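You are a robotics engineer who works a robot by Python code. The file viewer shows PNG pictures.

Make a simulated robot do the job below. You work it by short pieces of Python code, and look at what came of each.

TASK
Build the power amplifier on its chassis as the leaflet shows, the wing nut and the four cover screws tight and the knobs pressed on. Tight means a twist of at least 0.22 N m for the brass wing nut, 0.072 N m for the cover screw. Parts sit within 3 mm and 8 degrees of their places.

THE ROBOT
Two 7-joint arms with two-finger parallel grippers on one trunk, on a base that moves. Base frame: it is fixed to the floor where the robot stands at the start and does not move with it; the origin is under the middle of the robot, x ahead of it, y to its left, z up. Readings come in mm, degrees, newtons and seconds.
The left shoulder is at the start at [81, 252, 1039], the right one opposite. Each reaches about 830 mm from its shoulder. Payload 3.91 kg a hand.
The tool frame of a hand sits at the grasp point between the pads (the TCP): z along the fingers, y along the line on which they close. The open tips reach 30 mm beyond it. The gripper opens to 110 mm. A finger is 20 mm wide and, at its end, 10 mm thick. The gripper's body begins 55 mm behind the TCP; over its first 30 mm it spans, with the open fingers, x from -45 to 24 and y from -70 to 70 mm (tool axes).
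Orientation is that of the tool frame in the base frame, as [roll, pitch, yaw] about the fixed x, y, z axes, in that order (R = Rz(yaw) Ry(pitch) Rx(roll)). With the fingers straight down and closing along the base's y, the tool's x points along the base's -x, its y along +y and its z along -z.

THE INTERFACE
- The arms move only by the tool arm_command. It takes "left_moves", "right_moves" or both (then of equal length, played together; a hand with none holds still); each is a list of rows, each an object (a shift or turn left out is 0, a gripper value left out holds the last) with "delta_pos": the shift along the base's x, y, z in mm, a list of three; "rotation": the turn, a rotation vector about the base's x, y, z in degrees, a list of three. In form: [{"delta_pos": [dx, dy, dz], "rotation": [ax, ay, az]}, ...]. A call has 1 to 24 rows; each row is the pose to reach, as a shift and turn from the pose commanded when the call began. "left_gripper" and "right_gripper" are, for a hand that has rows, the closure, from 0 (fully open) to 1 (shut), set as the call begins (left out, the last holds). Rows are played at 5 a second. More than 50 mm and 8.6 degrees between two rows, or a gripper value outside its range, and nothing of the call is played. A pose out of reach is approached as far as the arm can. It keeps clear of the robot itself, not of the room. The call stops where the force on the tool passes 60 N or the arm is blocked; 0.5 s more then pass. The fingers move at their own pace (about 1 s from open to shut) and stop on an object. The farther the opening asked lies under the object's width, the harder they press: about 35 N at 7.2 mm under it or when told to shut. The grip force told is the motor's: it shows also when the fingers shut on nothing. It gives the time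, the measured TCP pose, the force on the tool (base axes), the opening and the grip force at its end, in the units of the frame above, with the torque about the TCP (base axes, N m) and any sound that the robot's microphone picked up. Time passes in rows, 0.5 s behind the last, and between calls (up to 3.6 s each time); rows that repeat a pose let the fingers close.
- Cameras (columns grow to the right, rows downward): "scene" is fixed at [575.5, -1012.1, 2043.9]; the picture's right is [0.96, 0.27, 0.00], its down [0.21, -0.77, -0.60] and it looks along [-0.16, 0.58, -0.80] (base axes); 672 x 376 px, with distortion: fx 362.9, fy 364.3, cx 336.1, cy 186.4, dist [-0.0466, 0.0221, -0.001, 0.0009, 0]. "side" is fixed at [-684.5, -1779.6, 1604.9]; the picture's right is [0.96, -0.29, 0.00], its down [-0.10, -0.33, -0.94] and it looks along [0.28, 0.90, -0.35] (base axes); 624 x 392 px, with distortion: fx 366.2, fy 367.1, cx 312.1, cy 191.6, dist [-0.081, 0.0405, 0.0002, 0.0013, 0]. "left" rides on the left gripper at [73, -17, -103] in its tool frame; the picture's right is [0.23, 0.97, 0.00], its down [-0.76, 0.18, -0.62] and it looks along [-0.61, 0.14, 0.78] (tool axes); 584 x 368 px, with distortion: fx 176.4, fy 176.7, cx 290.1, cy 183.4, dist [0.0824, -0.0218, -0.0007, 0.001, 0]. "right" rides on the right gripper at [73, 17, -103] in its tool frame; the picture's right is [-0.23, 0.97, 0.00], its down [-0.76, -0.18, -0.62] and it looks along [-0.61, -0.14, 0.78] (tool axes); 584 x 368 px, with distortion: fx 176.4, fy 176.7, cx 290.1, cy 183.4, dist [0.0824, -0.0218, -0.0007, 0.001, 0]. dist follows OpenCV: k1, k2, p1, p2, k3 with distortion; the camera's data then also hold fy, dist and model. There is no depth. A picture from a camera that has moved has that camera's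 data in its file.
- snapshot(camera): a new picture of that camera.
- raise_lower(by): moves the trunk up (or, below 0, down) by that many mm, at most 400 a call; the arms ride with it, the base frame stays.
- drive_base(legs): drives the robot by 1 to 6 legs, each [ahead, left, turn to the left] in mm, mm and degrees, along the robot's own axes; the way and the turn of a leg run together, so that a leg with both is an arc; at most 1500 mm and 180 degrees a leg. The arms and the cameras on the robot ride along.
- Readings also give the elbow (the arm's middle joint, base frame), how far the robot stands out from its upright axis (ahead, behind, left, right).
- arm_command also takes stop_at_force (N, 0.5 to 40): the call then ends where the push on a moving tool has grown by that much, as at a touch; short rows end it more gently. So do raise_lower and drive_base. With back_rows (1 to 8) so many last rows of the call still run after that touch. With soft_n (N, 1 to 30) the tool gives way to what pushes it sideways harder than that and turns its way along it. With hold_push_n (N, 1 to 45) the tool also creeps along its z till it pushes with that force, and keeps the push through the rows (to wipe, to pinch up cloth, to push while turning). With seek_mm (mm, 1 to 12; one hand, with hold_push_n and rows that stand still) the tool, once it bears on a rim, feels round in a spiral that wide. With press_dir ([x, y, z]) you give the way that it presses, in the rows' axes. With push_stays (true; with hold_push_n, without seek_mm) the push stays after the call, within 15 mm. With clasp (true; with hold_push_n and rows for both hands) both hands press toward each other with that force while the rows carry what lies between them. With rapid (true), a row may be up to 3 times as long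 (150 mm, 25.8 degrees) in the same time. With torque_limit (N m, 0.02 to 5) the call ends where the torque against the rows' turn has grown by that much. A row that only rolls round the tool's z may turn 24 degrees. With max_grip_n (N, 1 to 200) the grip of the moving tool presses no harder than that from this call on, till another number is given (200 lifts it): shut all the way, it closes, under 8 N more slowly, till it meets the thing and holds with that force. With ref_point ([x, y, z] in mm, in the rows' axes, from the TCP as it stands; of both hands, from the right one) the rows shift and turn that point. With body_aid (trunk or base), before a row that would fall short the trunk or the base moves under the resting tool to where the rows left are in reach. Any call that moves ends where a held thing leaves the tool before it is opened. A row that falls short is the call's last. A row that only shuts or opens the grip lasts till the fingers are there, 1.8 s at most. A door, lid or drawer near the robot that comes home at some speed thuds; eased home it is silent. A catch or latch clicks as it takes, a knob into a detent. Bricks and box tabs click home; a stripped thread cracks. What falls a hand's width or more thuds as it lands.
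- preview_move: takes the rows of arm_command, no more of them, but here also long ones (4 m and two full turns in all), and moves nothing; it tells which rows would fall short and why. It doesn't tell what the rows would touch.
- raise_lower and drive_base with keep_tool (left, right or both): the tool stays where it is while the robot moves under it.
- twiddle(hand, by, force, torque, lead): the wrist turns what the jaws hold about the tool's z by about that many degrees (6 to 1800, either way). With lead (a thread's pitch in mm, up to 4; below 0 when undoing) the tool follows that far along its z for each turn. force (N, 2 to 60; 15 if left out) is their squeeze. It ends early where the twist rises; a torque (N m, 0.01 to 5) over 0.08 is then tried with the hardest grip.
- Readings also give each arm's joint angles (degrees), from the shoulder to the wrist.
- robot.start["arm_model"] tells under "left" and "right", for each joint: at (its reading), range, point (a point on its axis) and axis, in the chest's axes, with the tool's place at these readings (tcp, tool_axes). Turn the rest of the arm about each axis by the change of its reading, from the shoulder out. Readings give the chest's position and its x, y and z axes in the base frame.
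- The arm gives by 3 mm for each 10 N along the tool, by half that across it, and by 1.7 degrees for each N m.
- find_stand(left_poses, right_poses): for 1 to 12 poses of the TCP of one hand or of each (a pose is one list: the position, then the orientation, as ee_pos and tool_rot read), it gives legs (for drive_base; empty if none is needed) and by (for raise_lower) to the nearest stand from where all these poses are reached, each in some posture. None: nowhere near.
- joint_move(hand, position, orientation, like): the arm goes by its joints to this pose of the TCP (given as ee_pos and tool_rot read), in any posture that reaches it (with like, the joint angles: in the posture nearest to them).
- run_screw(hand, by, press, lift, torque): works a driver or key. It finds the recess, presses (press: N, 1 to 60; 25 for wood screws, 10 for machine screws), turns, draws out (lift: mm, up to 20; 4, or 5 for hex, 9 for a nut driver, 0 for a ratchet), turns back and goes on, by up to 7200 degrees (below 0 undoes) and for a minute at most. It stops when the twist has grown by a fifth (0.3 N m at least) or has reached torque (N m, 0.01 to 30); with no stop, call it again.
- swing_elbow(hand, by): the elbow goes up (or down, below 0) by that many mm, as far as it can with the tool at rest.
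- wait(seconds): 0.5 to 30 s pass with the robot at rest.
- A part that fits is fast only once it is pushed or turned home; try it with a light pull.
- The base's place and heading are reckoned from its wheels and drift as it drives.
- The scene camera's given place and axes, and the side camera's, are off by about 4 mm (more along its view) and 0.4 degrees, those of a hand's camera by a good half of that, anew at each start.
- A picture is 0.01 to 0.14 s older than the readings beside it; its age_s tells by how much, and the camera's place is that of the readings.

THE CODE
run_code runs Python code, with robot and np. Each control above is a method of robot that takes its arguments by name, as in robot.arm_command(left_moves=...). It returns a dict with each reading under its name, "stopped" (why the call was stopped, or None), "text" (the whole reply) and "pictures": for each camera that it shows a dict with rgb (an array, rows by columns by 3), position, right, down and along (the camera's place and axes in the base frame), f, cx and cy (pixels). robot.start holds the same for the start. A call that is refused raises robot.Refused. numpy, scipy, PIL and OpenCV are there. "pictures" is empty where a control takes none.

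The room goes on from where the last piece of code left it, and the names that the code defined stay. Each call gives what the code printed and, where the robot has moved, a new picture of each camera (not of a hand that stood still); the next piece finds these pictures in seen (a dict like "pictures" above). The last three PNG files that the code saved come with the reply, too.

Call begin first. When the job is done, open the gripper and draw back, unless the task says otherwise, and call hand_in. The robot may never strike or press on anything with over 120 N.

Request:
begin()

```text
The code runs in /workdir/runs/start0.
clock: 0.0
left_ee_pos: [488.0, 99.4, 1090.8]
left_tool_rot: [-179.9, 0.0, -179.9]
left_contact_force: [1.2, -0.4, 0.1]
left_ft_torque: [0.03, -0.01, 0.0]
left_width: 110.1
left_gripper_force: 0.0
left_joint angles: [140.8, 22.8, -70.8, 89.3, 107.2, -115.2, 73.2]
left_elbow: [382.2, 357.5, 1142.8]
right_ee_pos: [329.8, -278.7, 1127.0]
right_tool_rot: [-180.0, 0.0, -180.0]
right_contact_force: [0.5, 0.4, 0.0]
right_ft_torque: [0.03, -0.03, -0.03]
right_width: 109.9
right_gripper_force: 0.0
right_joint angles: [34.4, 132.7, 35.9, 119.7, 144.0, -92.7, 45.3]
right_elbow: [102.5, -484.3, 1280.3]
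trunk travel left (down, up): [-300.0, 214.0]
robot x, y, heading: [-4.4, -1.6, -0.1]
stands out: [535.0, 316.0, 429.0, 564.0]
chest position: [64.0, 0.5, 1049.8]
chest axes: [[0.8328, 0.0, -0.5536], [0.0, 1.0, 0.0], [0.5536, 0.0, 0.8328]]
at 0 s; pictures: scene, right, left, side
```

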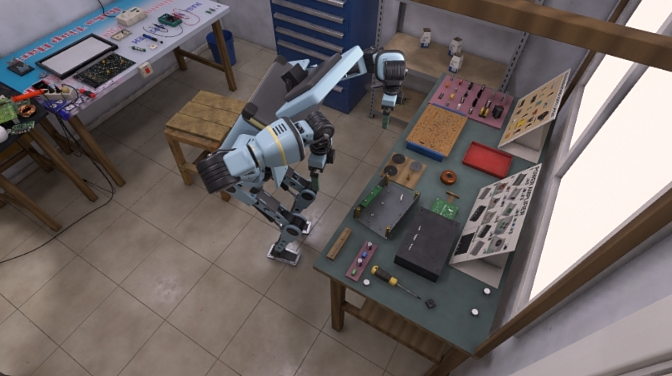

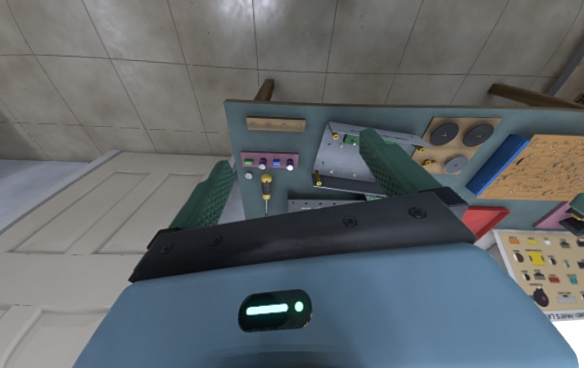

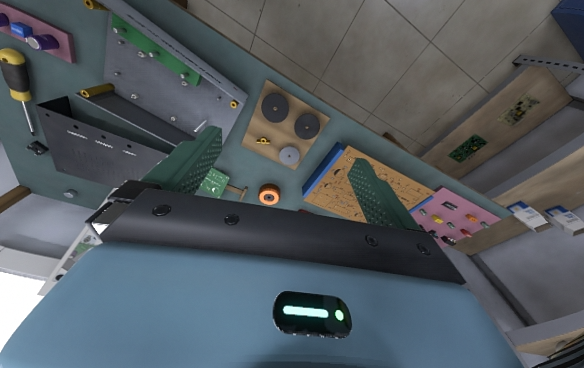

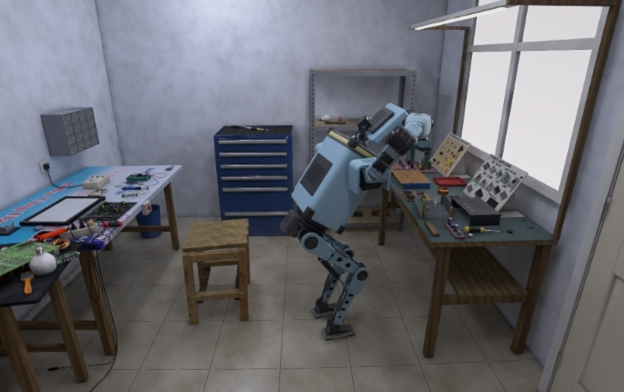

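```python
import cv2, os, json
from PIL import Image
print(robot.start.keys())
print(robot.start['text'])
print(robot.start['arm_model'])
for k,v in robot.start['pictures'].items():
    print(k,{a:(b if a!='rgb' else b.shape) for a,b in v.items()})
def save(name,img,box=None,s=2):
    if box: img=img[box[1]:box[3],box[0]:box[2]]
    im=cv2.resize(img,None,fx=s,fy=s,interpolation=cv2.INTER_CUBIC)
    Image.fromarray(im).save(name)
P=robot.start['pictures']
save('a.png',P['scene']['rgb'],(300,60,590,350),4)
save('b.png',P['left']['rgb'],(0,0,584,260),2.5)
save('c.png',P['right']['rgb'],(200,80,584,320),3.5)
print(os.listdir('.'))
```

```text
dict_keys(['stopped', 'text', 'clock', 'left_ee_pos', 'left_tool_rot', 'left_contact_force', 'left_ft_torque', 'left_width', 'left_gripper_force', 'left_joint angles', 'left_elbow', 'right_ee_pos', 'right_tool_rot', 'right_contact_force', 'right_ft_torque', 'right_width', 'right_gripper_force', 'right_joint angles', 'right_elbow', 'trunk travel left (down, up)', 'robot x, y, heading', 'stands out', 'chest position', 'chest axes', 'pictures', 'arm_model'])
clock: 0.0
left_ee_pos: [488.0, 99.4, 1090.8]
left_tool_rot: [-179.9, 0.0, -179.9]
left_contact_force: [1.2, -0.4, 0.1]
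left_ft_torque: [0.03, -0.01, 0.0]
left_width: 110.1
left_gripper_force: 0.0
left_joint angles: [140.8, 22.8, -70.8, 89.3, 107.2, -115.2, 73.2]
left_elbow: [382.2, 357.5, 1142.8]
right_ee_pos: [329.8, -278.7, 1127.0]
right_tool_rot: [-180.0, 0.0, -180.0]
right_contact_force: [0.5, 0.4, 0.0]
right_ft_torque: [0.03, -0.03, -0.03]
right_width: 109.9
right_gripper_force: 0.0
right_joint angles: [34.4, 132.7, 35.9, 119.7, 144.0, -92.7, 45.3]
right_elbow: [102.5, -484.3, 1280.3]
trunk travel left (down, up): [-300.0, 214.0]
robot x, y, heading: [-4.4, -1.6, -0.1]
stands out: [535.0, 316.0, 429.0, 564.0]
chest position: [64.0, 0.5, 1049.8]
chest axes: [[0.8328, 0.0, -0.5536], [0.0, 1.0, 0.0], [0.5536, 0.0, 0.8328]]
{'left': {'at': [140.78, 22.8, -70.79, 89.32, 107.16, -115.17, 73.19], 'range': [[-66.0, 170.0], [-23.0, 147.0], [-147.0, 147.0], [2.0, 144.0], [-164.0, 164.0], [-115.0, 115.0], [-172.0, 172.0]], 'point': [[20.0, 182.0, 0.0], [20.0, 252.0, 0.0], [78.2, 290.7, 71.3], [213.3, 354.9, 252.4], [229.2, 281.7, 322.8], [225.7, 100.8, 427.3], [256.2, 100.8, 381.4]], 'axis': [[0.0, -1.0, 0.0], [-0.7747, 0.0, 0.6324], [-0.5829, -0.3876, -0.7141], [0.8122, -0.3032, -0.4984], [0.0165, 0.8659, -0.5], [-0.7969, -0.2907, -0.5296], [-0.5536, 0.0003, 0.8328]], 'slides': [False, False, False, False, False, False, False], 'tcp': [330.9, 100.8, 269.0], 'tool_axes': [[-0.8328, -0.0016, -0.5536], [-0.0011, 1.0, -0.0011], [0.5536, -0.0003, -0.8328]]}, 'right': {'at': [34.38, 132.74, 35.9, 119.75, 144.01, -92.66, 45.29], 'range': [[-66.0, 170.0], [-23.0, 147.0], [-147.0, 147.0], [2.0, 144.0], [-164.0, 164.0], [-115.0, 115.0], [-172.0, 172.0]], 'point': [[20.0, -182.0, 0.0], [20.0, -252.0, 0.0], [-18.3, -325.3, 55.9], [-94.8, -484.5, 210.8], [-43.5, -427.9, 279.5], [73.4, -279.6, 368.9], [103.9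, -279.6, 323.1]], 'axis': [[0.0, -1.0, 0.0], [-0.8253, 0.0, -0.5647], [-0.3833, -0.7344, 0.5601], [-0.8199, 0.5498, 0.1598], [0.5594, 0.71, 0.4278], [0.5918, -0.7035, 0.3936], [0.5537, 0.0, -0.8327]], 'slides': [False, False, False, False, False, False, False], 'tcp': [178.6, -279.6, 210.7], 'tool_axes': [[-0.8327, -0.0001, -0.5537], [-0.0001, 1.0, 0.0], [0.5537, 0.0, -0.8327]]}}
scene {'position': array([  575.5, -1012.1,  2043.9]), 'right': array([0.964 , 0.2658, 0.    ]), 'down': array([ 0.2117, -0.7678, -0.6047]), 'along': array([-0.1607,  0.5829, -0.7965]), 'f': 362.9, 'cx': 336.1, 'cy': 186.4, 'fy': 364.3, 'dist': array([-0.0466,  0.0221, -0.001 ,  0.0009,  0.    ]), 'model': 'radial', 'age_s': 0.087, 'rgb': (376, 672, 3)}
right {'position': array([ 255.3, -262.8, 1229.5]), 'right': array([2.274e-01, 9.738e-01, 6.000e-04]), 'down': array([ 0.7615, -0.1783,  0.6232]), 'along': array([ 0.6069, -0.1411, -0.7821]), 'f': 176.4, 'cx': 290.1, 'cy': 183.4, 'fy': 176.7, 'dist': array([ 0.0824, -0.0218, -0.0007,  0.001 ,  0.    ]), 'model': 'radial', 'age_s': 0.035, 'rgb': (368, 584, 3)}
left {'position': array([ 414.3,   83.3, 1194.1]), 'right': array([-2.290e-01,  9.734e-01,  2.000e-04]), 'down': array([0.7608, 0.1787, 0.6239]), 'along': array([ 0.6072,  0.143 , -0.7815]), 'f': 176.4, 'cx': 290.1, 'cy': 183.4, 'fy': 176.7, 'dist': array([ 0.0824, -0.0218, -0.0007,  0.001 ,  0.    ]), 'model': 'radial', 'age_s': 0.047, 'rgb': (368, 584, 3)}
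side {'position': array([ -684.5, -1779.6,  1604.9]), 'right': array([ 0.9557, -0.2944,  0.    ]), 'down': array([-0.1021, -0.3315, -0.9379]), 'along': array([ 0.2761,  0.8964, -0.3468]), 'f': 366.2, 'cx': 312.1, 'cy': 191.6, 'fy': 367.1, 'dist': array([-0.081 ,  0.0405,  0.0002,  0.0013,  0.    ]), 'model': 'radial', 'age_s': 0.063, 'rgb': (392, 624, 3)}
['now.json', '.link', '.new', 'a.png', '.mark', 'c.png', '.shown', 'printed.txt', 'pics', 'b.png']
at 0 s; pictures: a.png, b.png, c.png
```

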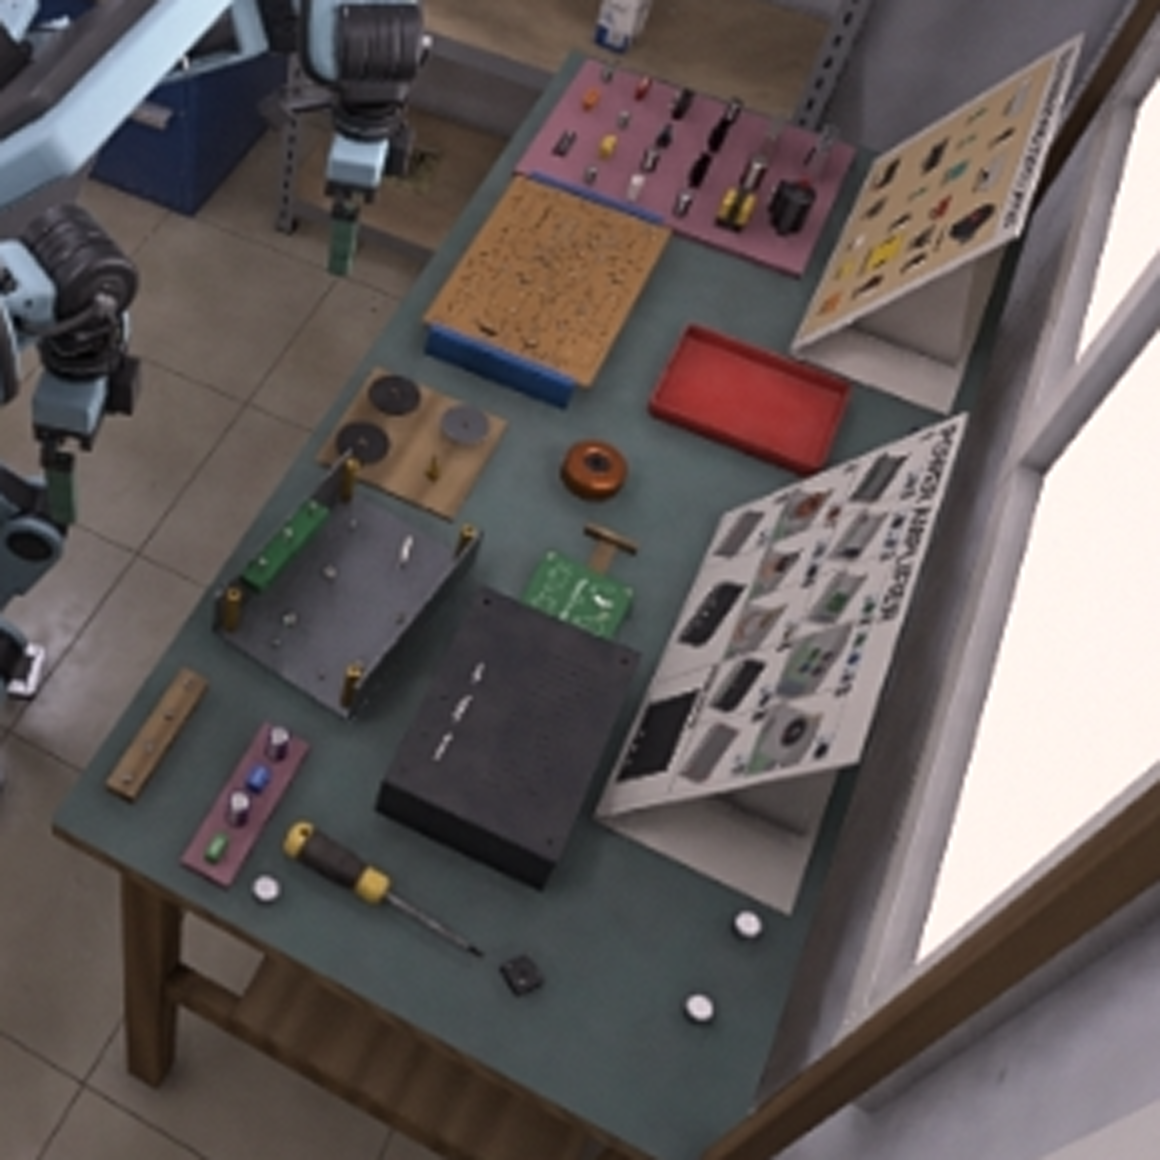

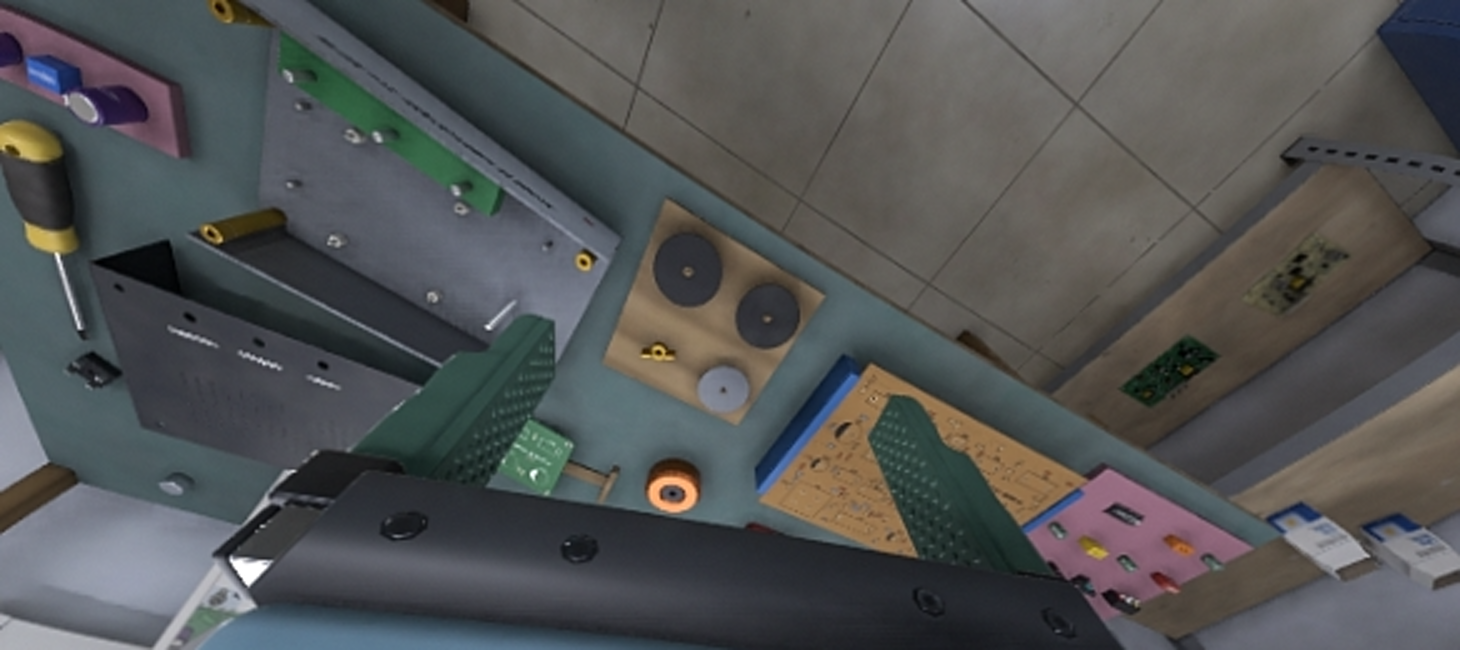

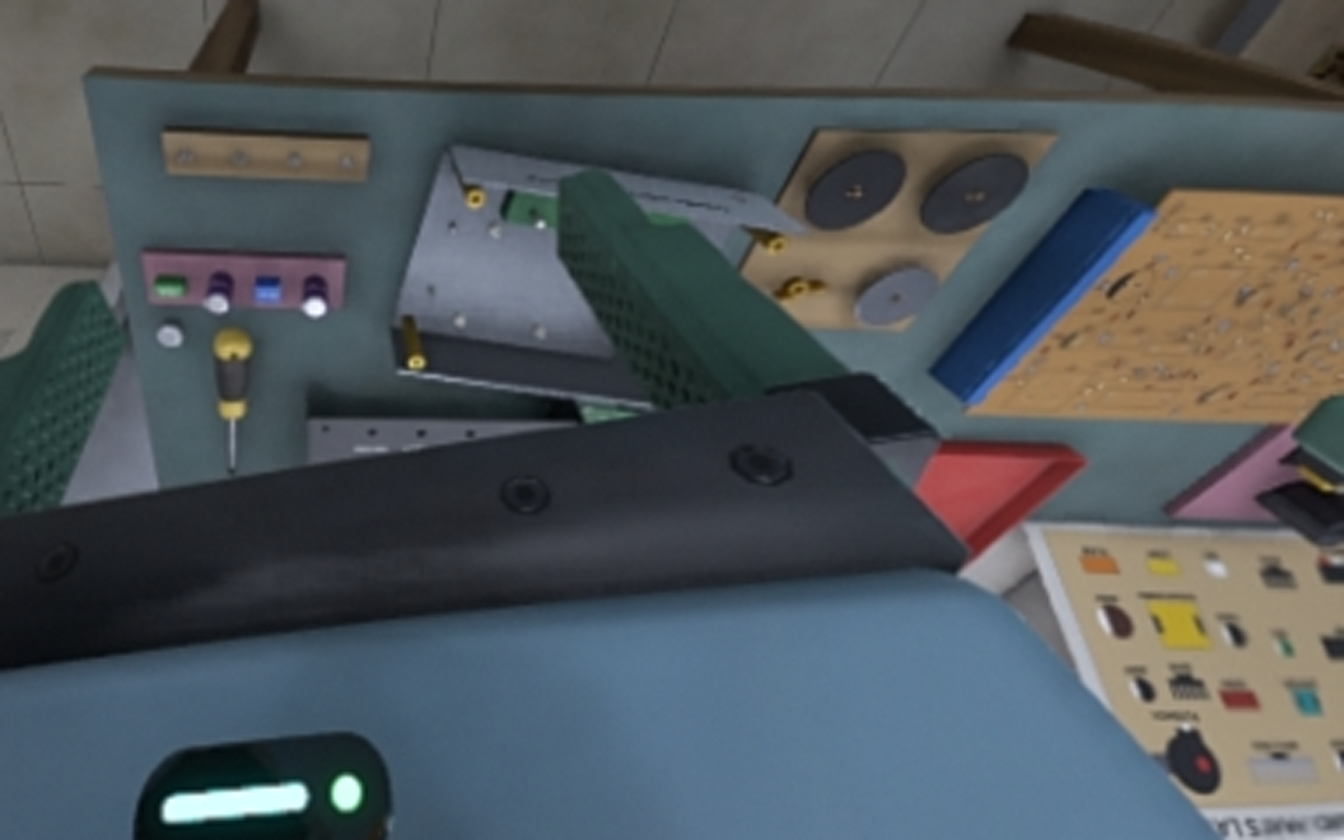

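```python
from scipy.spatial.transform import Rotation as Rot
np.set_printoptions(precision=1,suppress=True,linewidth=160)
def Kof(p): return np.array([[p['f'],0,p['cx']],[0,p['fy'],p['cy']],[0,0,1.]])
def Rof(p):
    M=np.array([p['right'],p['down'],p['along']]).T
    u,s,vt=np.linalg.svd(M); return u@vt
def ray(p,uv):
    n=cv2.undistortPointsIter(np.array([[uv]],float),Kof(p),np.array(p['dist'],float),None,None,(3,100,1e-9))[0,0]
    d=Rof(p)@np.array([n[0],n[1],1.]); return np.array(p['position'],float),d/np.linalg.norm(d)
def proj(p,X):
    X=np.atleast_2d(np.array(X,float)); Y=(X-p['position'])@Rof(p)
    uv,_=cv2.projectPoints(Y,np.zeros(3),np.zeros(3),Kof(p),np.array(p['dist'],float)); return uv[:,0]
def onz(p,uv,z):
    o,d=ray(p,uv); return o+d*(z-o[2])/d[2]
def tri(obs):
    A=np.zeros((3,3));b=np.zeros(3);rs=[]
    for p,uv in obs:
        o,d=ray(p,uv);M=np.eye(3)-np.outer(d,d);A+=M;b+=M@o;rs.append((o,M))
    X=np.linalg.solve(A,b); return X,np.array([np.linalg.norm(M@(X-o)) for o,M in rs])
S=P['scene'];L=P['left'];R_=P['right']
sc=lambda x,y:(300+(x+.5)/4-.5,60+(y+.5)/4-.5)
lc=lambda x,y:((x+.5)/2.5-.5,(y+.5)/2.5-.5)
rc=lambda x,y:(200+(x+.5)/3.5-.5,80+(y+.5)/3.5-.5)
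print('table corner',tri([(S,sc(54,826)),(R_,rc(86,76))]))
print('disc1',tri([(S,sc(362,442)),(R_,rc(856,191)),(L,lc(688,271))]))
print('disc2',tri([(S,sc(394,394)),(R_,rc(974,194)),(L,lc(767,318))]))
print('disc3',tri([(S,sc(464,425)),(R_,rc(896,297)),(L,lc(723,390))]))
print('post far left',tri([(S,sc(352,466)),(R_,rc(776,243)),(L,lc(584,261))]))
print('post near right',tri([(S,sc(233,594)),(R_,rc(475,197)),(L,lc(222,10))]))
print('post back right',tri([(S,sc(354,670)),(R_,rc(416,362)),(L,lc(211,233))]))
print('toroid',tri([(S,sc(598,460)),(L,lc(673,493))]))
D=P['side']
save('a.png',D['rgb'],(380,120,580,260),6)
```

```text
table corner (array([ 333.5, -454.2,  743.4]), array([4., 4.]))
disc1 (array([535.5,  75.2, 777.3]), array([6. , 3.7, 2.7]))
disc2 (array([558.5, 155.1, 778.7]), array([5.6, 2.5, 3.4]))
disc3 (array([643.7, 131.7, 777.8]), array([6.2, 2.9, 3.6]))
post far left (array([532.8,  -2.8, 826.7]), array([6.2, 4. , 2.5]))
post near right (array([ 448. , -200.6,  828.1]), array([5.4, 3.8, 2. ]))
post back right (array([ 580.3, -256.7,  829.3]), array([4. , 3. , 1.2]))
toroid (array([792.5, 104. , 791.1]), array([2., 2.]))
at 0 s; pictures: a.png
```

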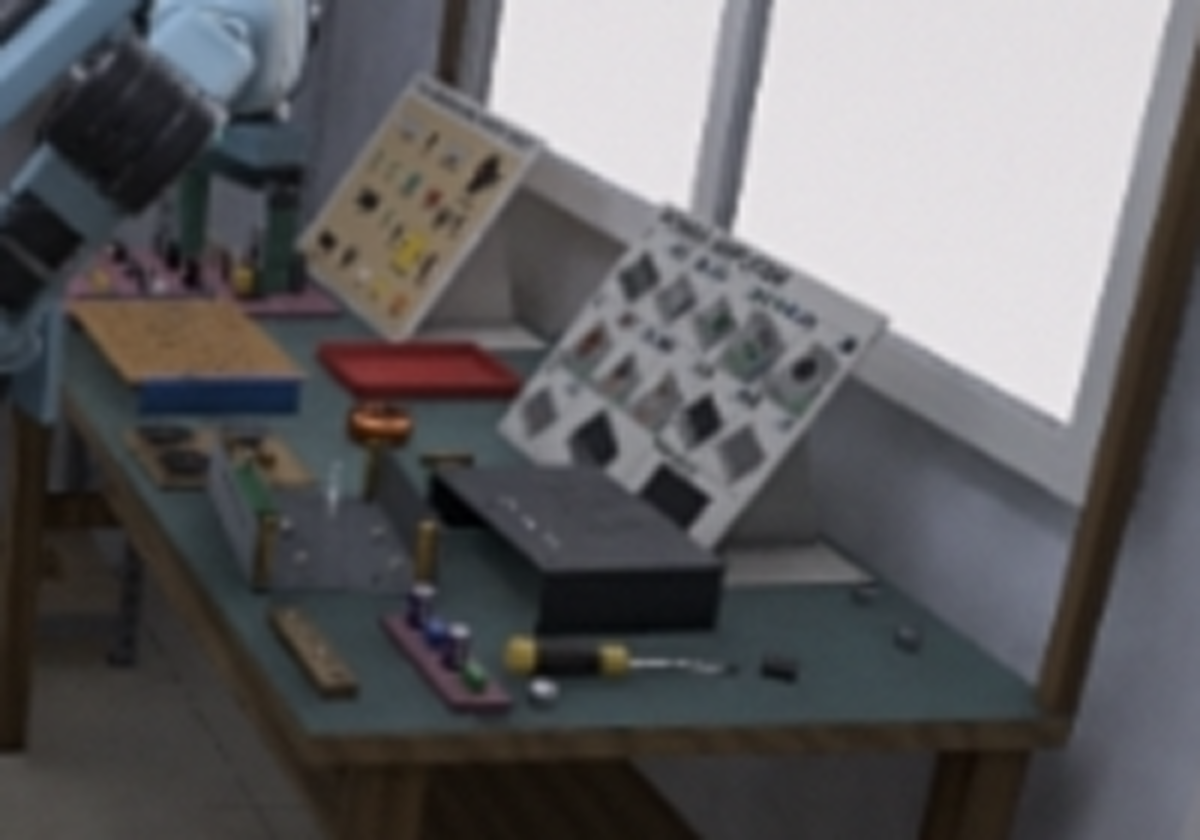

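```python
dc=lambda x,y:(380+(x+.5)/6-.5,120+(y+.5)/6-.5)
print('TL',tri([(S,sc(967,413)),(D,dc(666,203))]))
print('TR',tri([(S,sc(858,763)),(D,dc(888,320))]))
print('BL',tri([(S,sc(724,513)),(D,dc(498,430))]))
print('BR',tri([(S,sc(598,815)),(D,dc(690,575))]))
print('tab corner',tri([(S,sc(54,826)),(D,dc(304,738))]))
print('knob1',tri([(S,sc(266,887)),(D,dc(543,686))]))
print('knob2',tri([(S,sc(748,922)),(D,dc(866,590))]))
print('knob3',tri([(S,sc(699,1007)),(D,dc(908,630))]))
print('black',tri([(S,sc(522,972)),(D,dc(778,662))]))
print('cover c',tri([(S,sc(378,795)),(D,dc(541,572))]))
print('cover c',tri([(S,sc(553,866)),(D,dc(724,565))]))
for n,uv in dict(tc=(54,826),tfar=(572,55),tbr=(752,1110),pcb=(580,595),T=(610,540),scr1=(130,780),scr4=(188,685),sd0=(288,836),sd1=(482,953)).items(): print(n,onz(S,sc(*uv),755))
```

```text
TL (array([1079.8,   40.9, 1030.1]), array([1.8, 1.8]))
TR (array([ 972.3, -359.1, 1028.2]), array([3.6, 3.6]))
BL (array([935. ,  80.9, 772.8]), array([1.4, 1.4]))
BR (array([ 828.2, -325.9,  784.5]), array([1.8, 1.8]))
tab corner (array([ 328.2, -456.5,  759.8]), array([7.2, 7.2]))
knob1 (array([ 539.8, -476.2,  785.7]), array([3.9, 3.9]))
knob2 (array([ 970.9, -394.6,  779.7]), array([1.3, 1.3]))
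knob3 (array([ 928.7, -484.4,  784.4]), array([4.1, 4.1]))
black (array([ 776.1, -491.2,  779.2]), array([4.1, 4.1]))
cover c (array([ 617. , -377.1,  832.5]), array([10.2, 10.2]))
cover c (array([ 782. , -410. ,  834.3]), array([5.1, 5.1]))
tc [ 332.1 -460.8  755. ]
tfar [698.3 899.  755. ]
tbr [ 987.8 -554.4  755. ]
pcb [794.3 -58.9 755. ]
T [819.7  23.1 755. ]
scr1 [ 389.1 -394.7  755. ]
scr4 [ 417.2 -276.4  755. ]
sd0 [ 550.4 -411.2  755. ]
sd1 [ 744.8 -476.8  755. ]
at 0 s; pictures: none, as the robot has not moved
```

```python
save('a.png',D['rgb'],(260,90,560,370),4)
save('b.png',S['rgb'],(180,30,420,290),4)
for pose in [[971,-395,790,180,0,165],[929,-484,790,180,0,165],[555,-130,800,180,0,165],[400,-340,790,180,0,165]]:
    print(pose,robot.find_stand(right_poses=[pose])['text'])
print(robot.find_stand(left_poses=[[792,104,790,180,0,165],[555,-130,800,180,0,165],[794,-20,790,180,0,165]],right_poses=[[971,-395,790,180,0,165],[929,-484,790,180,0,165],[555,-130,800,180,0,165],[400,-340,790,180,0,165]]))
```

```text
[971, -395, 790, 180, 0, 165] legs: [[375.0, 0.0, 0.0], [0.0, 0.0, 15.0]]
by: 100.0
[929, -484, 790, 180, 0, 165] legs: [[300.0, -75.0, 0.0], [0.0, 0.0, 15.0]]
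by: 0.0
[555, -130, 800, 180, 0, 165] legs: []
by: 0.0
[400, -340, 790, 180, 0, 165] legs: []
by: 0.0
{'stopped': None, 'text': 'legs: None\nby: None', 'legs': None, 'by': None, 'pictures': {}}
at 0 s; pictures: scene, side, a.png, b.png
```

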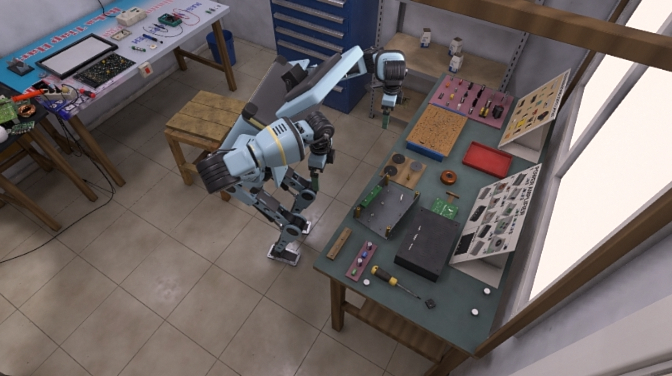

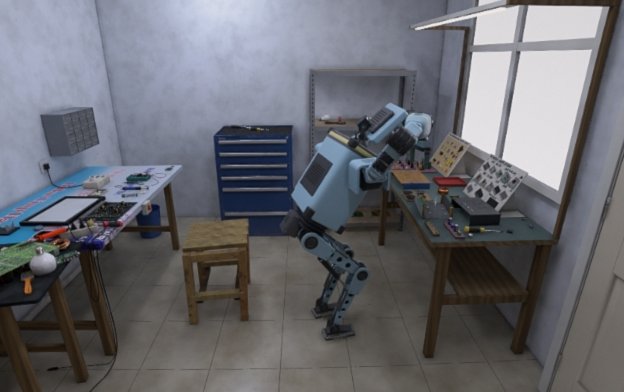

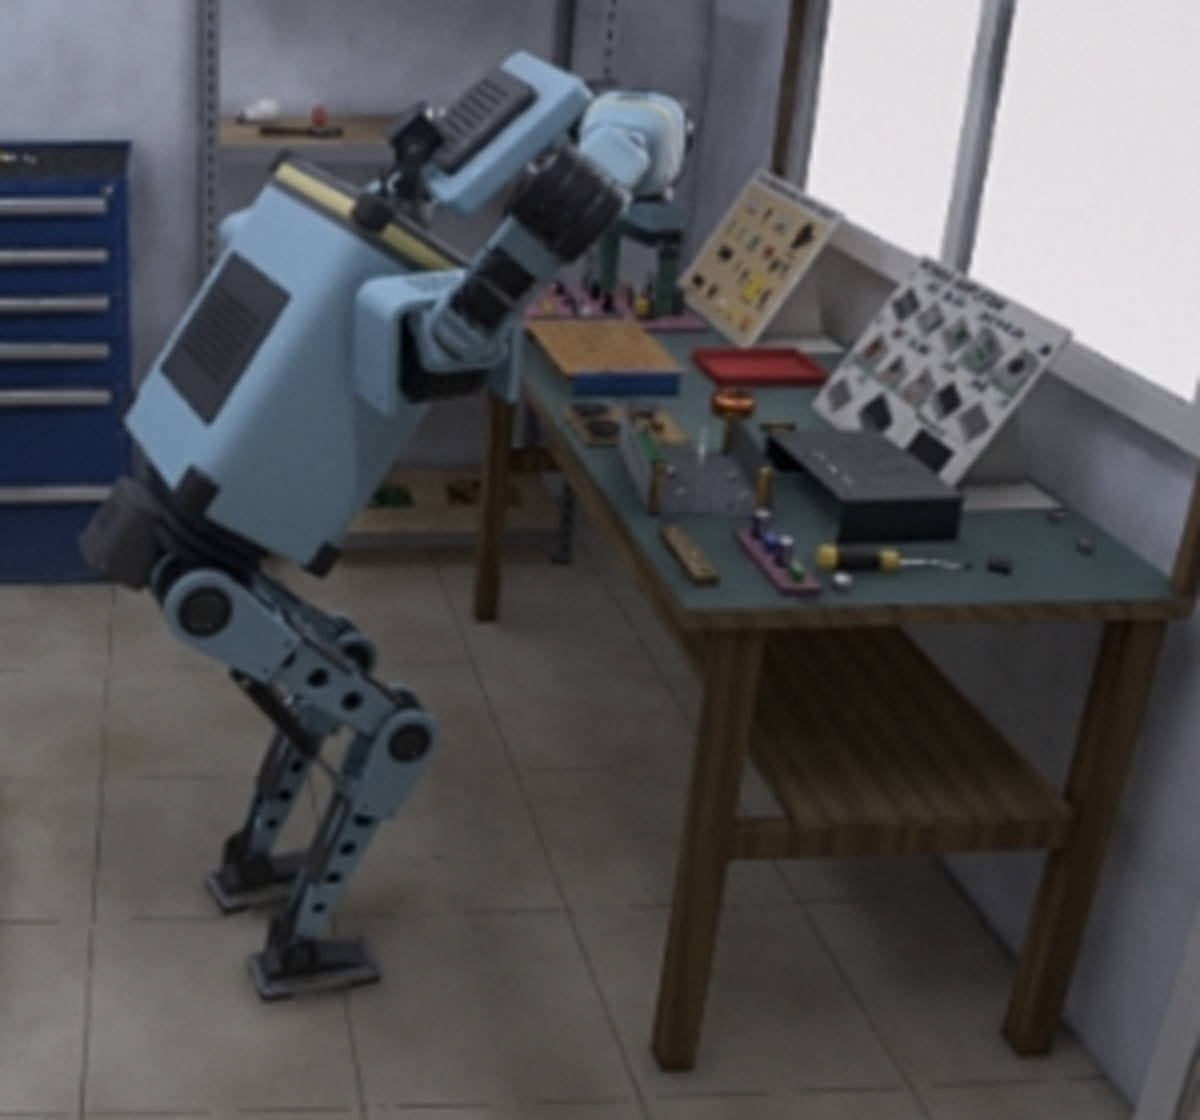

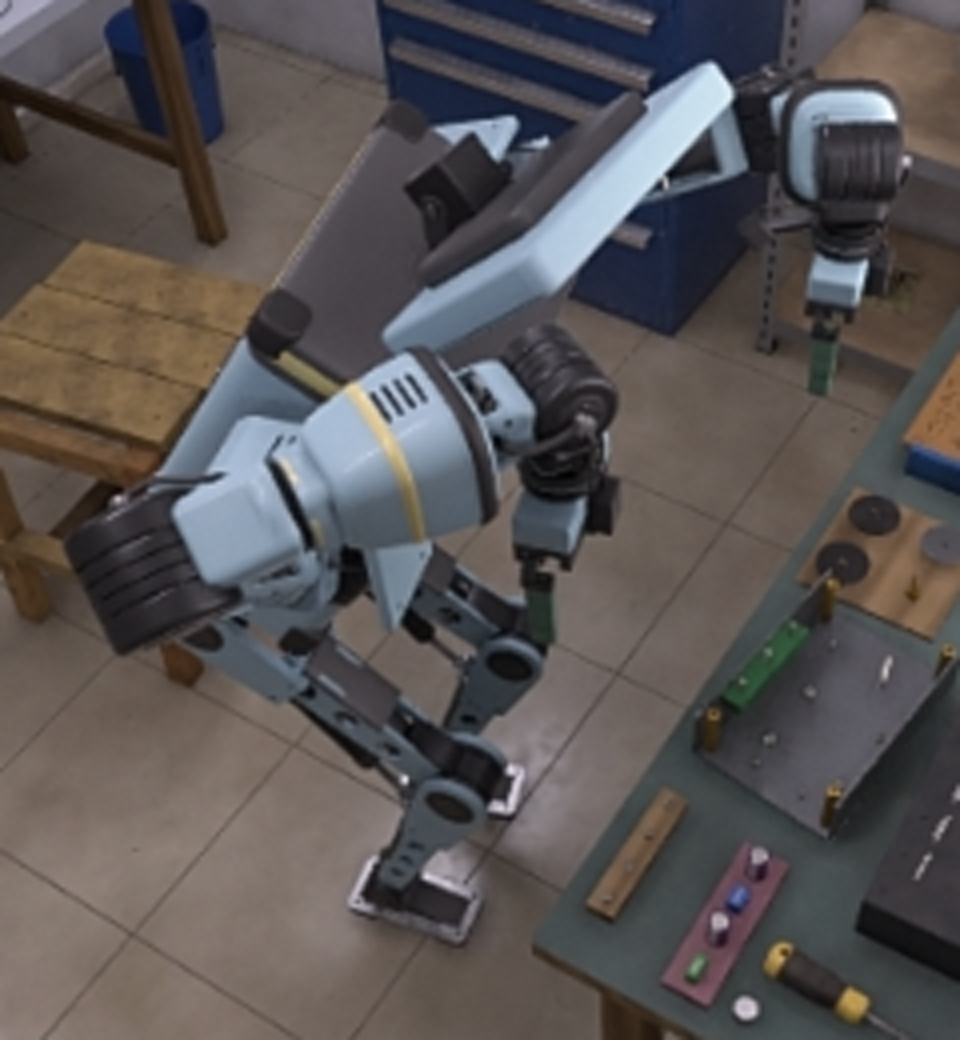

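```python
last=dict(robot.start)
def upd(r,show=False):
    global last
    for k,v in r.items():
        if k!='pictures': last[k]=v
    if r.get('stopped'): print('STOPPED:',r['stopped'])
    if show: print(r['text'])
    else:
        for l in r['text'].split('\n'):
            if 'sound' in l.lower() or 'heard' in l.lower() or 'short' in l.lower(): print('  >>',l)
    return r
def pose(h): return np.array(last[h+'_ee_pos'],float),Rot.from_euler('xyz',last[h+'_tool_rot'],degrees=True)
def st(h):
    print(h,'pos',np.array(last[h+'_ee_pos']),'rot',np.array(last[h+'_tool_rot']),'F',np.array(last[h+'_contact_force']),'T',last[h+'_ft_torque'],'w',last[h+'_width'],'g',last[h+'_gripper_force'],'q',np.round(last[h+'_joint angles']).astype(int))
def down(yaw,tilt=0,side=0):
    # yaw 0: fingers down, closing along y, camera on the robot's side; tilt>0 points fingers ahead
    return Rot.from_euler('z',yaw,degrees=True)*Rot.from_euler('y',-tilt,degrees=True)*Rot.from_euler('x',side,degrees=True)*Rot.from_euler('xyz',[180,0,180],degrees=True)
def mkrows(dp,rv,step=35,ang=7,nmin=1):
    n=max(nmin,int(np.ceil(np.linalg.norm(dp)/step)),int(np.ceil(np.linalg.norm(rv)/ang)))
    return [dict(delta_pos=(np.array(dp)*(i+1)/n).tolist(),rotation=(np.array(rv)*(i+1)/n).tolist()) for i in range(n)]
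def rel(h,dp=(0,0,0),rv=(0,0,0),step=35,ang=7,grip=None,hold=0,show=False,**kw):
    dp=np.array(dp,float);rv=np.array(rv,float)
    n=len(mkrows(dp,rv,step,ang)); k=int(np.ceil(n/(24-hold)))
    for j in range(k):
        rows=mkrows(dp/k,rv/k,step,ang); rows+= [rows[-1]]*(hold if j==k-1 else 0)
        a={h+'_moves':rows}
        if grip is not None: a[h+'_gripper']=float(grip)
        r=upd(robot.arm_command(**a,**kw),show)
        if r['stopped']: break
    return r
def goto(h,p=None,R=None,**kw):
    p0,R0=pose(h)
    dp=np.zeros(3) if p is None else np.array(p,float)-p0
    rv=np.zeros(3) if R is None else (R*R0.inv()).as_rotvec(degrees=True)
    r=rel(h,dp,rv,**kw)
    p1,R1=pose(h)
    if not r['stopped'] and p is not None and np.linalg.norm(p1-p)>4: print('MISS',p1-p)
    return r
def prev(h,p,R):
    p0,R0=pose(h)
    return robot.preview_move(**{h+'_moves':[dict(delta_pos=(np.array(p)-p0).tolist(),rotation=(R*R0.inv()).as_rotvec(degrees=True).tolist())]})['text']
def eul(R): return R.as_euler('xyz',degrees=True).tolist()
def wid(w): return float(np.clip(1-w/110,0,1))
r=upd(robot.drive_base(legs=[[0,0,-15],[170,0,0]]),True)
```

```text
clock: 2.9
left_ee_pos: [662.3, -72.7, 1090.2]
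left_tool_rot: [180.0, 0.0, 165.0]
left_contact_force: [0.7, -0.1, 0.5]
left_ft_torque: [-0.03, 0.02, -0.03]
left_width: 110.1
left_gripper_force: 0.1
left_joint angles: [140.8, 22.8, -70.8, 89.3, 107.2, -115.2, 73.2]
left_elbow: [622.6, 199.3, 1142.4]
right_ee_pos: [408.9, -400.1, 1126.7]
right_tool_rot: [-180.0, 0.0, 165.0]
right_contact_force: [0.0, -1.0, 0.4]
right_ft_torque: [0.02, -0.03, -0.01]
right_width: 109.9
right_gripper_force: 0.1
right_joint angles: [34.4, 132.7, 35.9, 119.7, 144.0, -92.7, 45.3]
right_elbow: [137.7, -536.4, 1279.8]
trunk travel left (down, up): [-300.0, 214.0]
robot x, y, heading: [161.0, -43.4, -14.9]
stands out: [534.0, 316.0, 429.0, 564.0]
chest position: [225.6, -60.8, 1048.9]
chest axes: [[0.8045, -0.2161, -0.5532], [0.2595, 0.9658, 0.0], [0.5343, -0.1435, 0.833]]
at 3 s; pictures: scene, right, left, side
```

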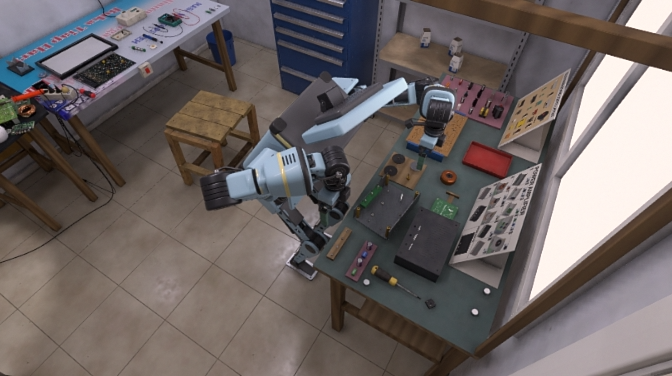

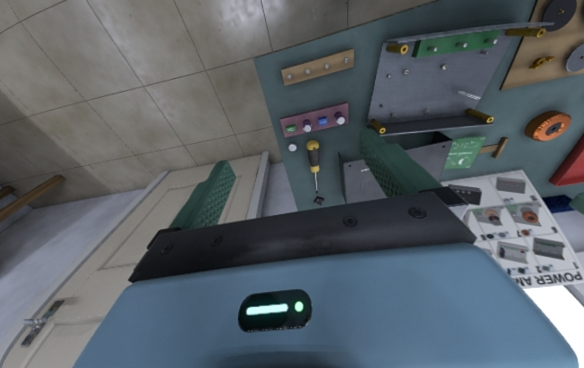

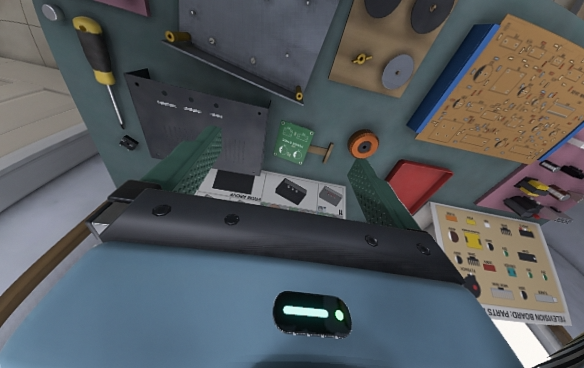

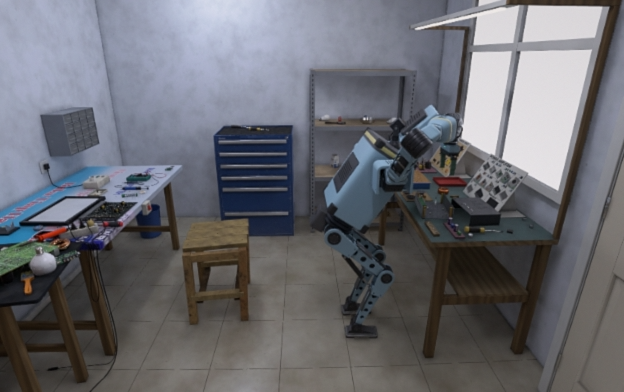

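```python
C=np.array([954,-140,900.]); nL=np.array([-0.83,0.23,0.5]); nL/=np.linalg.norm(nL)
upL=np.array([145,-40,257.]);upL/=np.linalg.norm(upL); leftL=np.cross(upL,-nL)
CAM={'left':np.array([73,-17,-103.]),'right':np.array([73,17,-103.])}
def campose(h,c,R): return np.array(c,float)-R.apply(CAM[h])
R=down(-15,44)
p=campose('left',C+270*nL,R); print(p,leftL)
print(prev('left',p,R))
```

```text
[ 853.2  -93.3 1012.2] [ 0.3  1.  -0. ]
every row is in reach
at 3 s; pictures: scene, side
```

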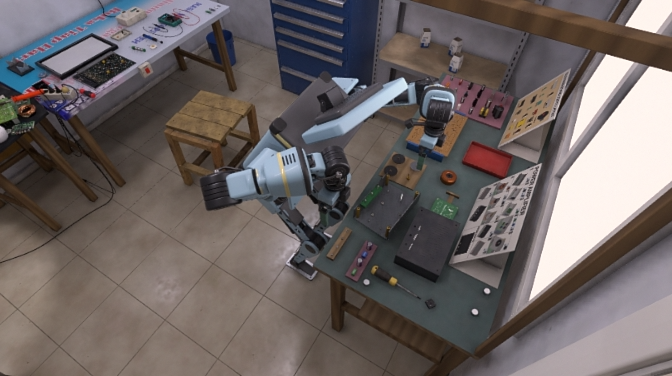

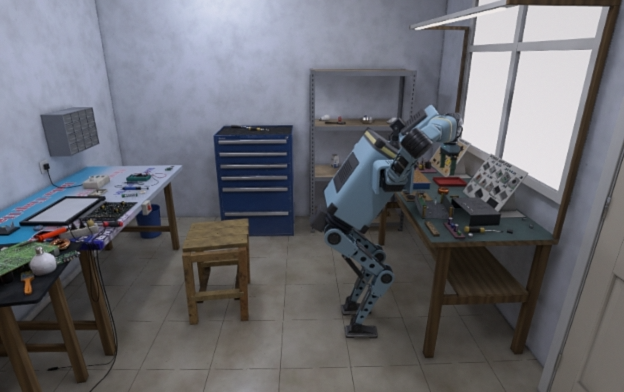

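```python
goto('left',p,R); st('left')
pics={}
def snap(cam,name=None):
    r=robot.snapshot(camera=cam); p=r['pictures'][cam]
    if cam in('left','right'):
        p['tcp'],p['R']=pose(cam); p['hand']=cam
    if name: pics[name]=p
    return p
def rect(p,o,ex,ey,w,h,s):
    # plane picture: centre o, ex to the right, ey down, w x h mm, s px/mm
    xs=(np.arange(int(w*s))+.5)/s-w/2; ys=(np.arange(int(h*s))+.5)/s-h/2
    X=np.array(o,float)+xs[None,:,None]*np.array(ex)+ys[:,None,None]*np.array(ey)
    Y=(X-p['position'])@Rof(p); z=np.maximum(Y[...,2],1e-3); x=Y[...,0]/z;y=Y[...,1]/z
    k1,k2,p1,p2,k3=p['dist']; r2=x*x+y*y; f=1+k1*r2+k2*r2*r2
    u=p['f']*(x*f+2*p1*x*y+p2*(r2+2*x*x))+p['cx']; v=p['fy']*(y*f+p1*(r2+2*y*y)+2*p2*x*y)+p['cy']
    u[r2>4.2]=-10
    return cv2.remap(p['rgb'],u.astype(np.float32),v.astype(np.float32),cv2.INTER_CUBIC)
q=snap('left','leaf0')
Image.fromarray(rect(q,C,-leftL,-upL,460,340,3)).save('a.png')
```

```text
left pos [ 852.9  -94.2 1012.6] rot [-179.9   43.8  165.2] F [0.  0.3 0.1] T [0.01, 0.01, 0.01] w 110.1 g 0.0 q [135  29 -88  90  61 -77  65]
at 5 s; pictures: scene, left, side, a.png
```

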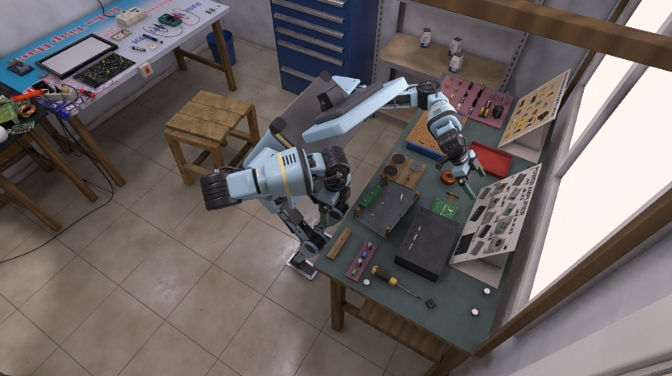

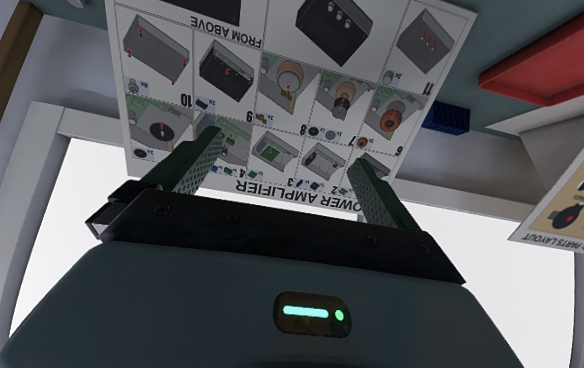

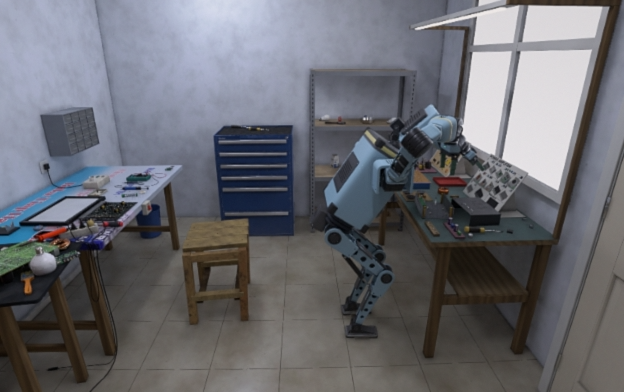

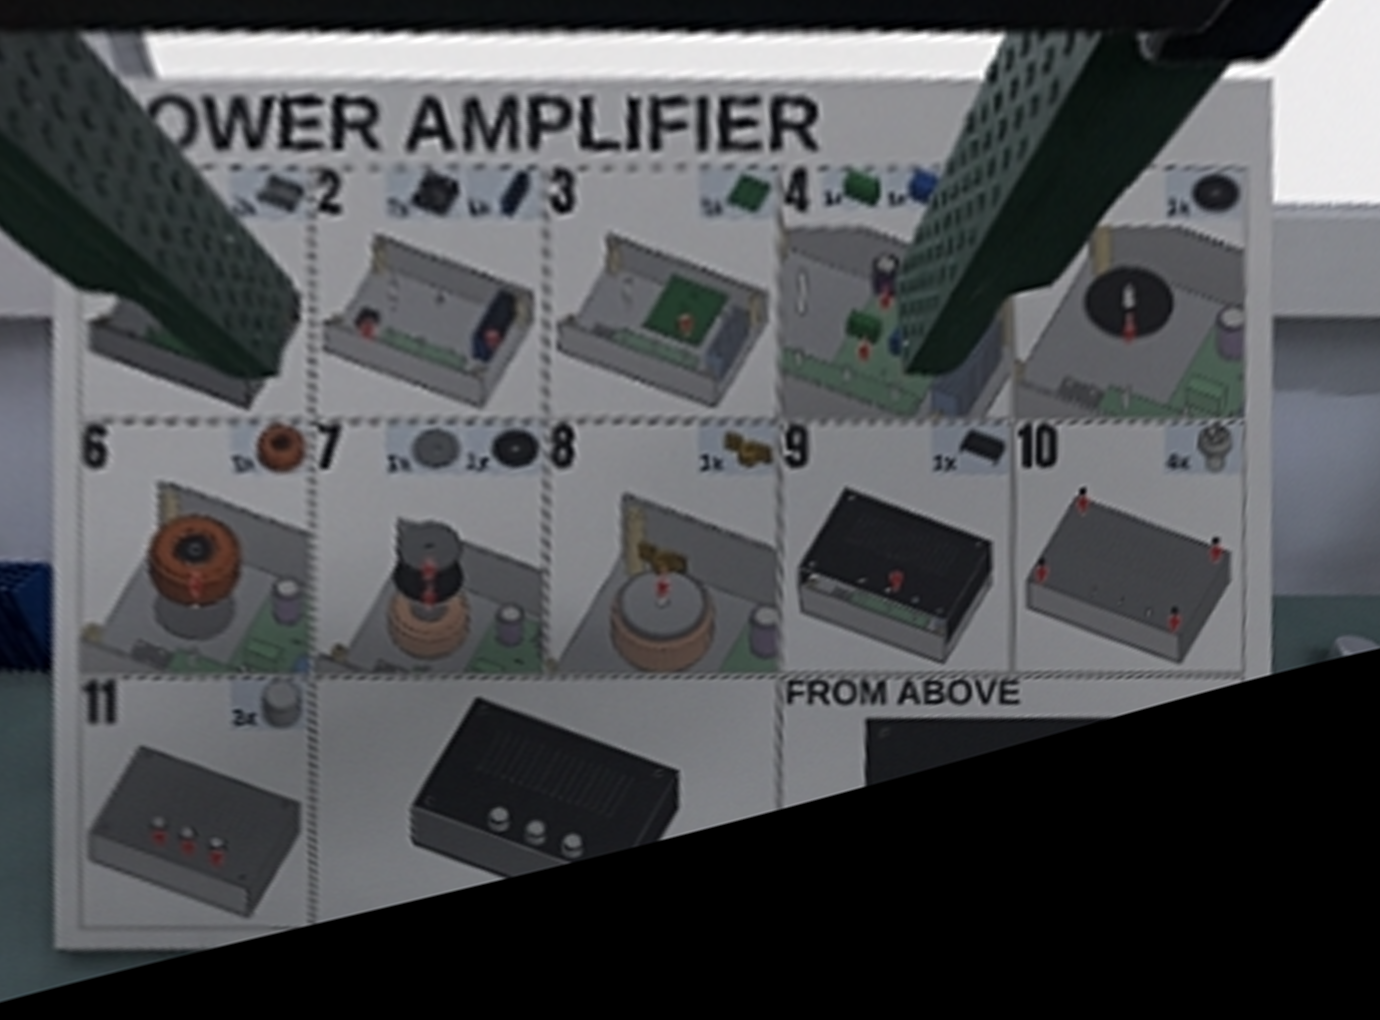

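```python
def leafpt(x,y): return C-leftL*(x/3-230)-upL*(y/3-170)
R=down(-15,52)
def bright(im,g=1.6): return np.clip(im.astype(float)*g,0,255).astype(np.uint8)
outs=[]
for i,(x,y) in enumerate([(310,290),(665,290),(930,290)]):
    t=leafpt(x,y); p=campose('left',t+178*nL-upL*35,R)
    goto('left',p,R); st('left')
    q=snap('left','leaf%d'%(i+1))
    Image.fromarray(bright(rect(q,t,-leftL,-upL,180,110,8))).save('abc'[i]+'.png')
```

```text
left pos [ 985.5    1.8 1017.1] rot [179.8  52.4 164.9] F [ 0.9 -0.7  1.1] T [0.03, 0.05, -0.01] w 110.1 g 0.1 q [132  34 -87  70  60 -58  44]
left pos [ 952.5 -112.1 1017.3] rot [-179.9   51.8  165.2] F [-0.4 -0.3 -0.4] T [0.0, 0.01, 0.0] w 110.1 g 0.0 q [132  20 -87  67  55 -64  54]
left pos [ 929.6 -198.9 1015.7] rot [-179.9   51.8  165.3] F [-0.4  0.2  0.1] T [0.01, -0.01, 0.02] w 110.1 g 0.0 q [132   7 -88  57  54 -65  57]
at 9 s; pictures: scene, left, side, a.png, b.png, c.png
```

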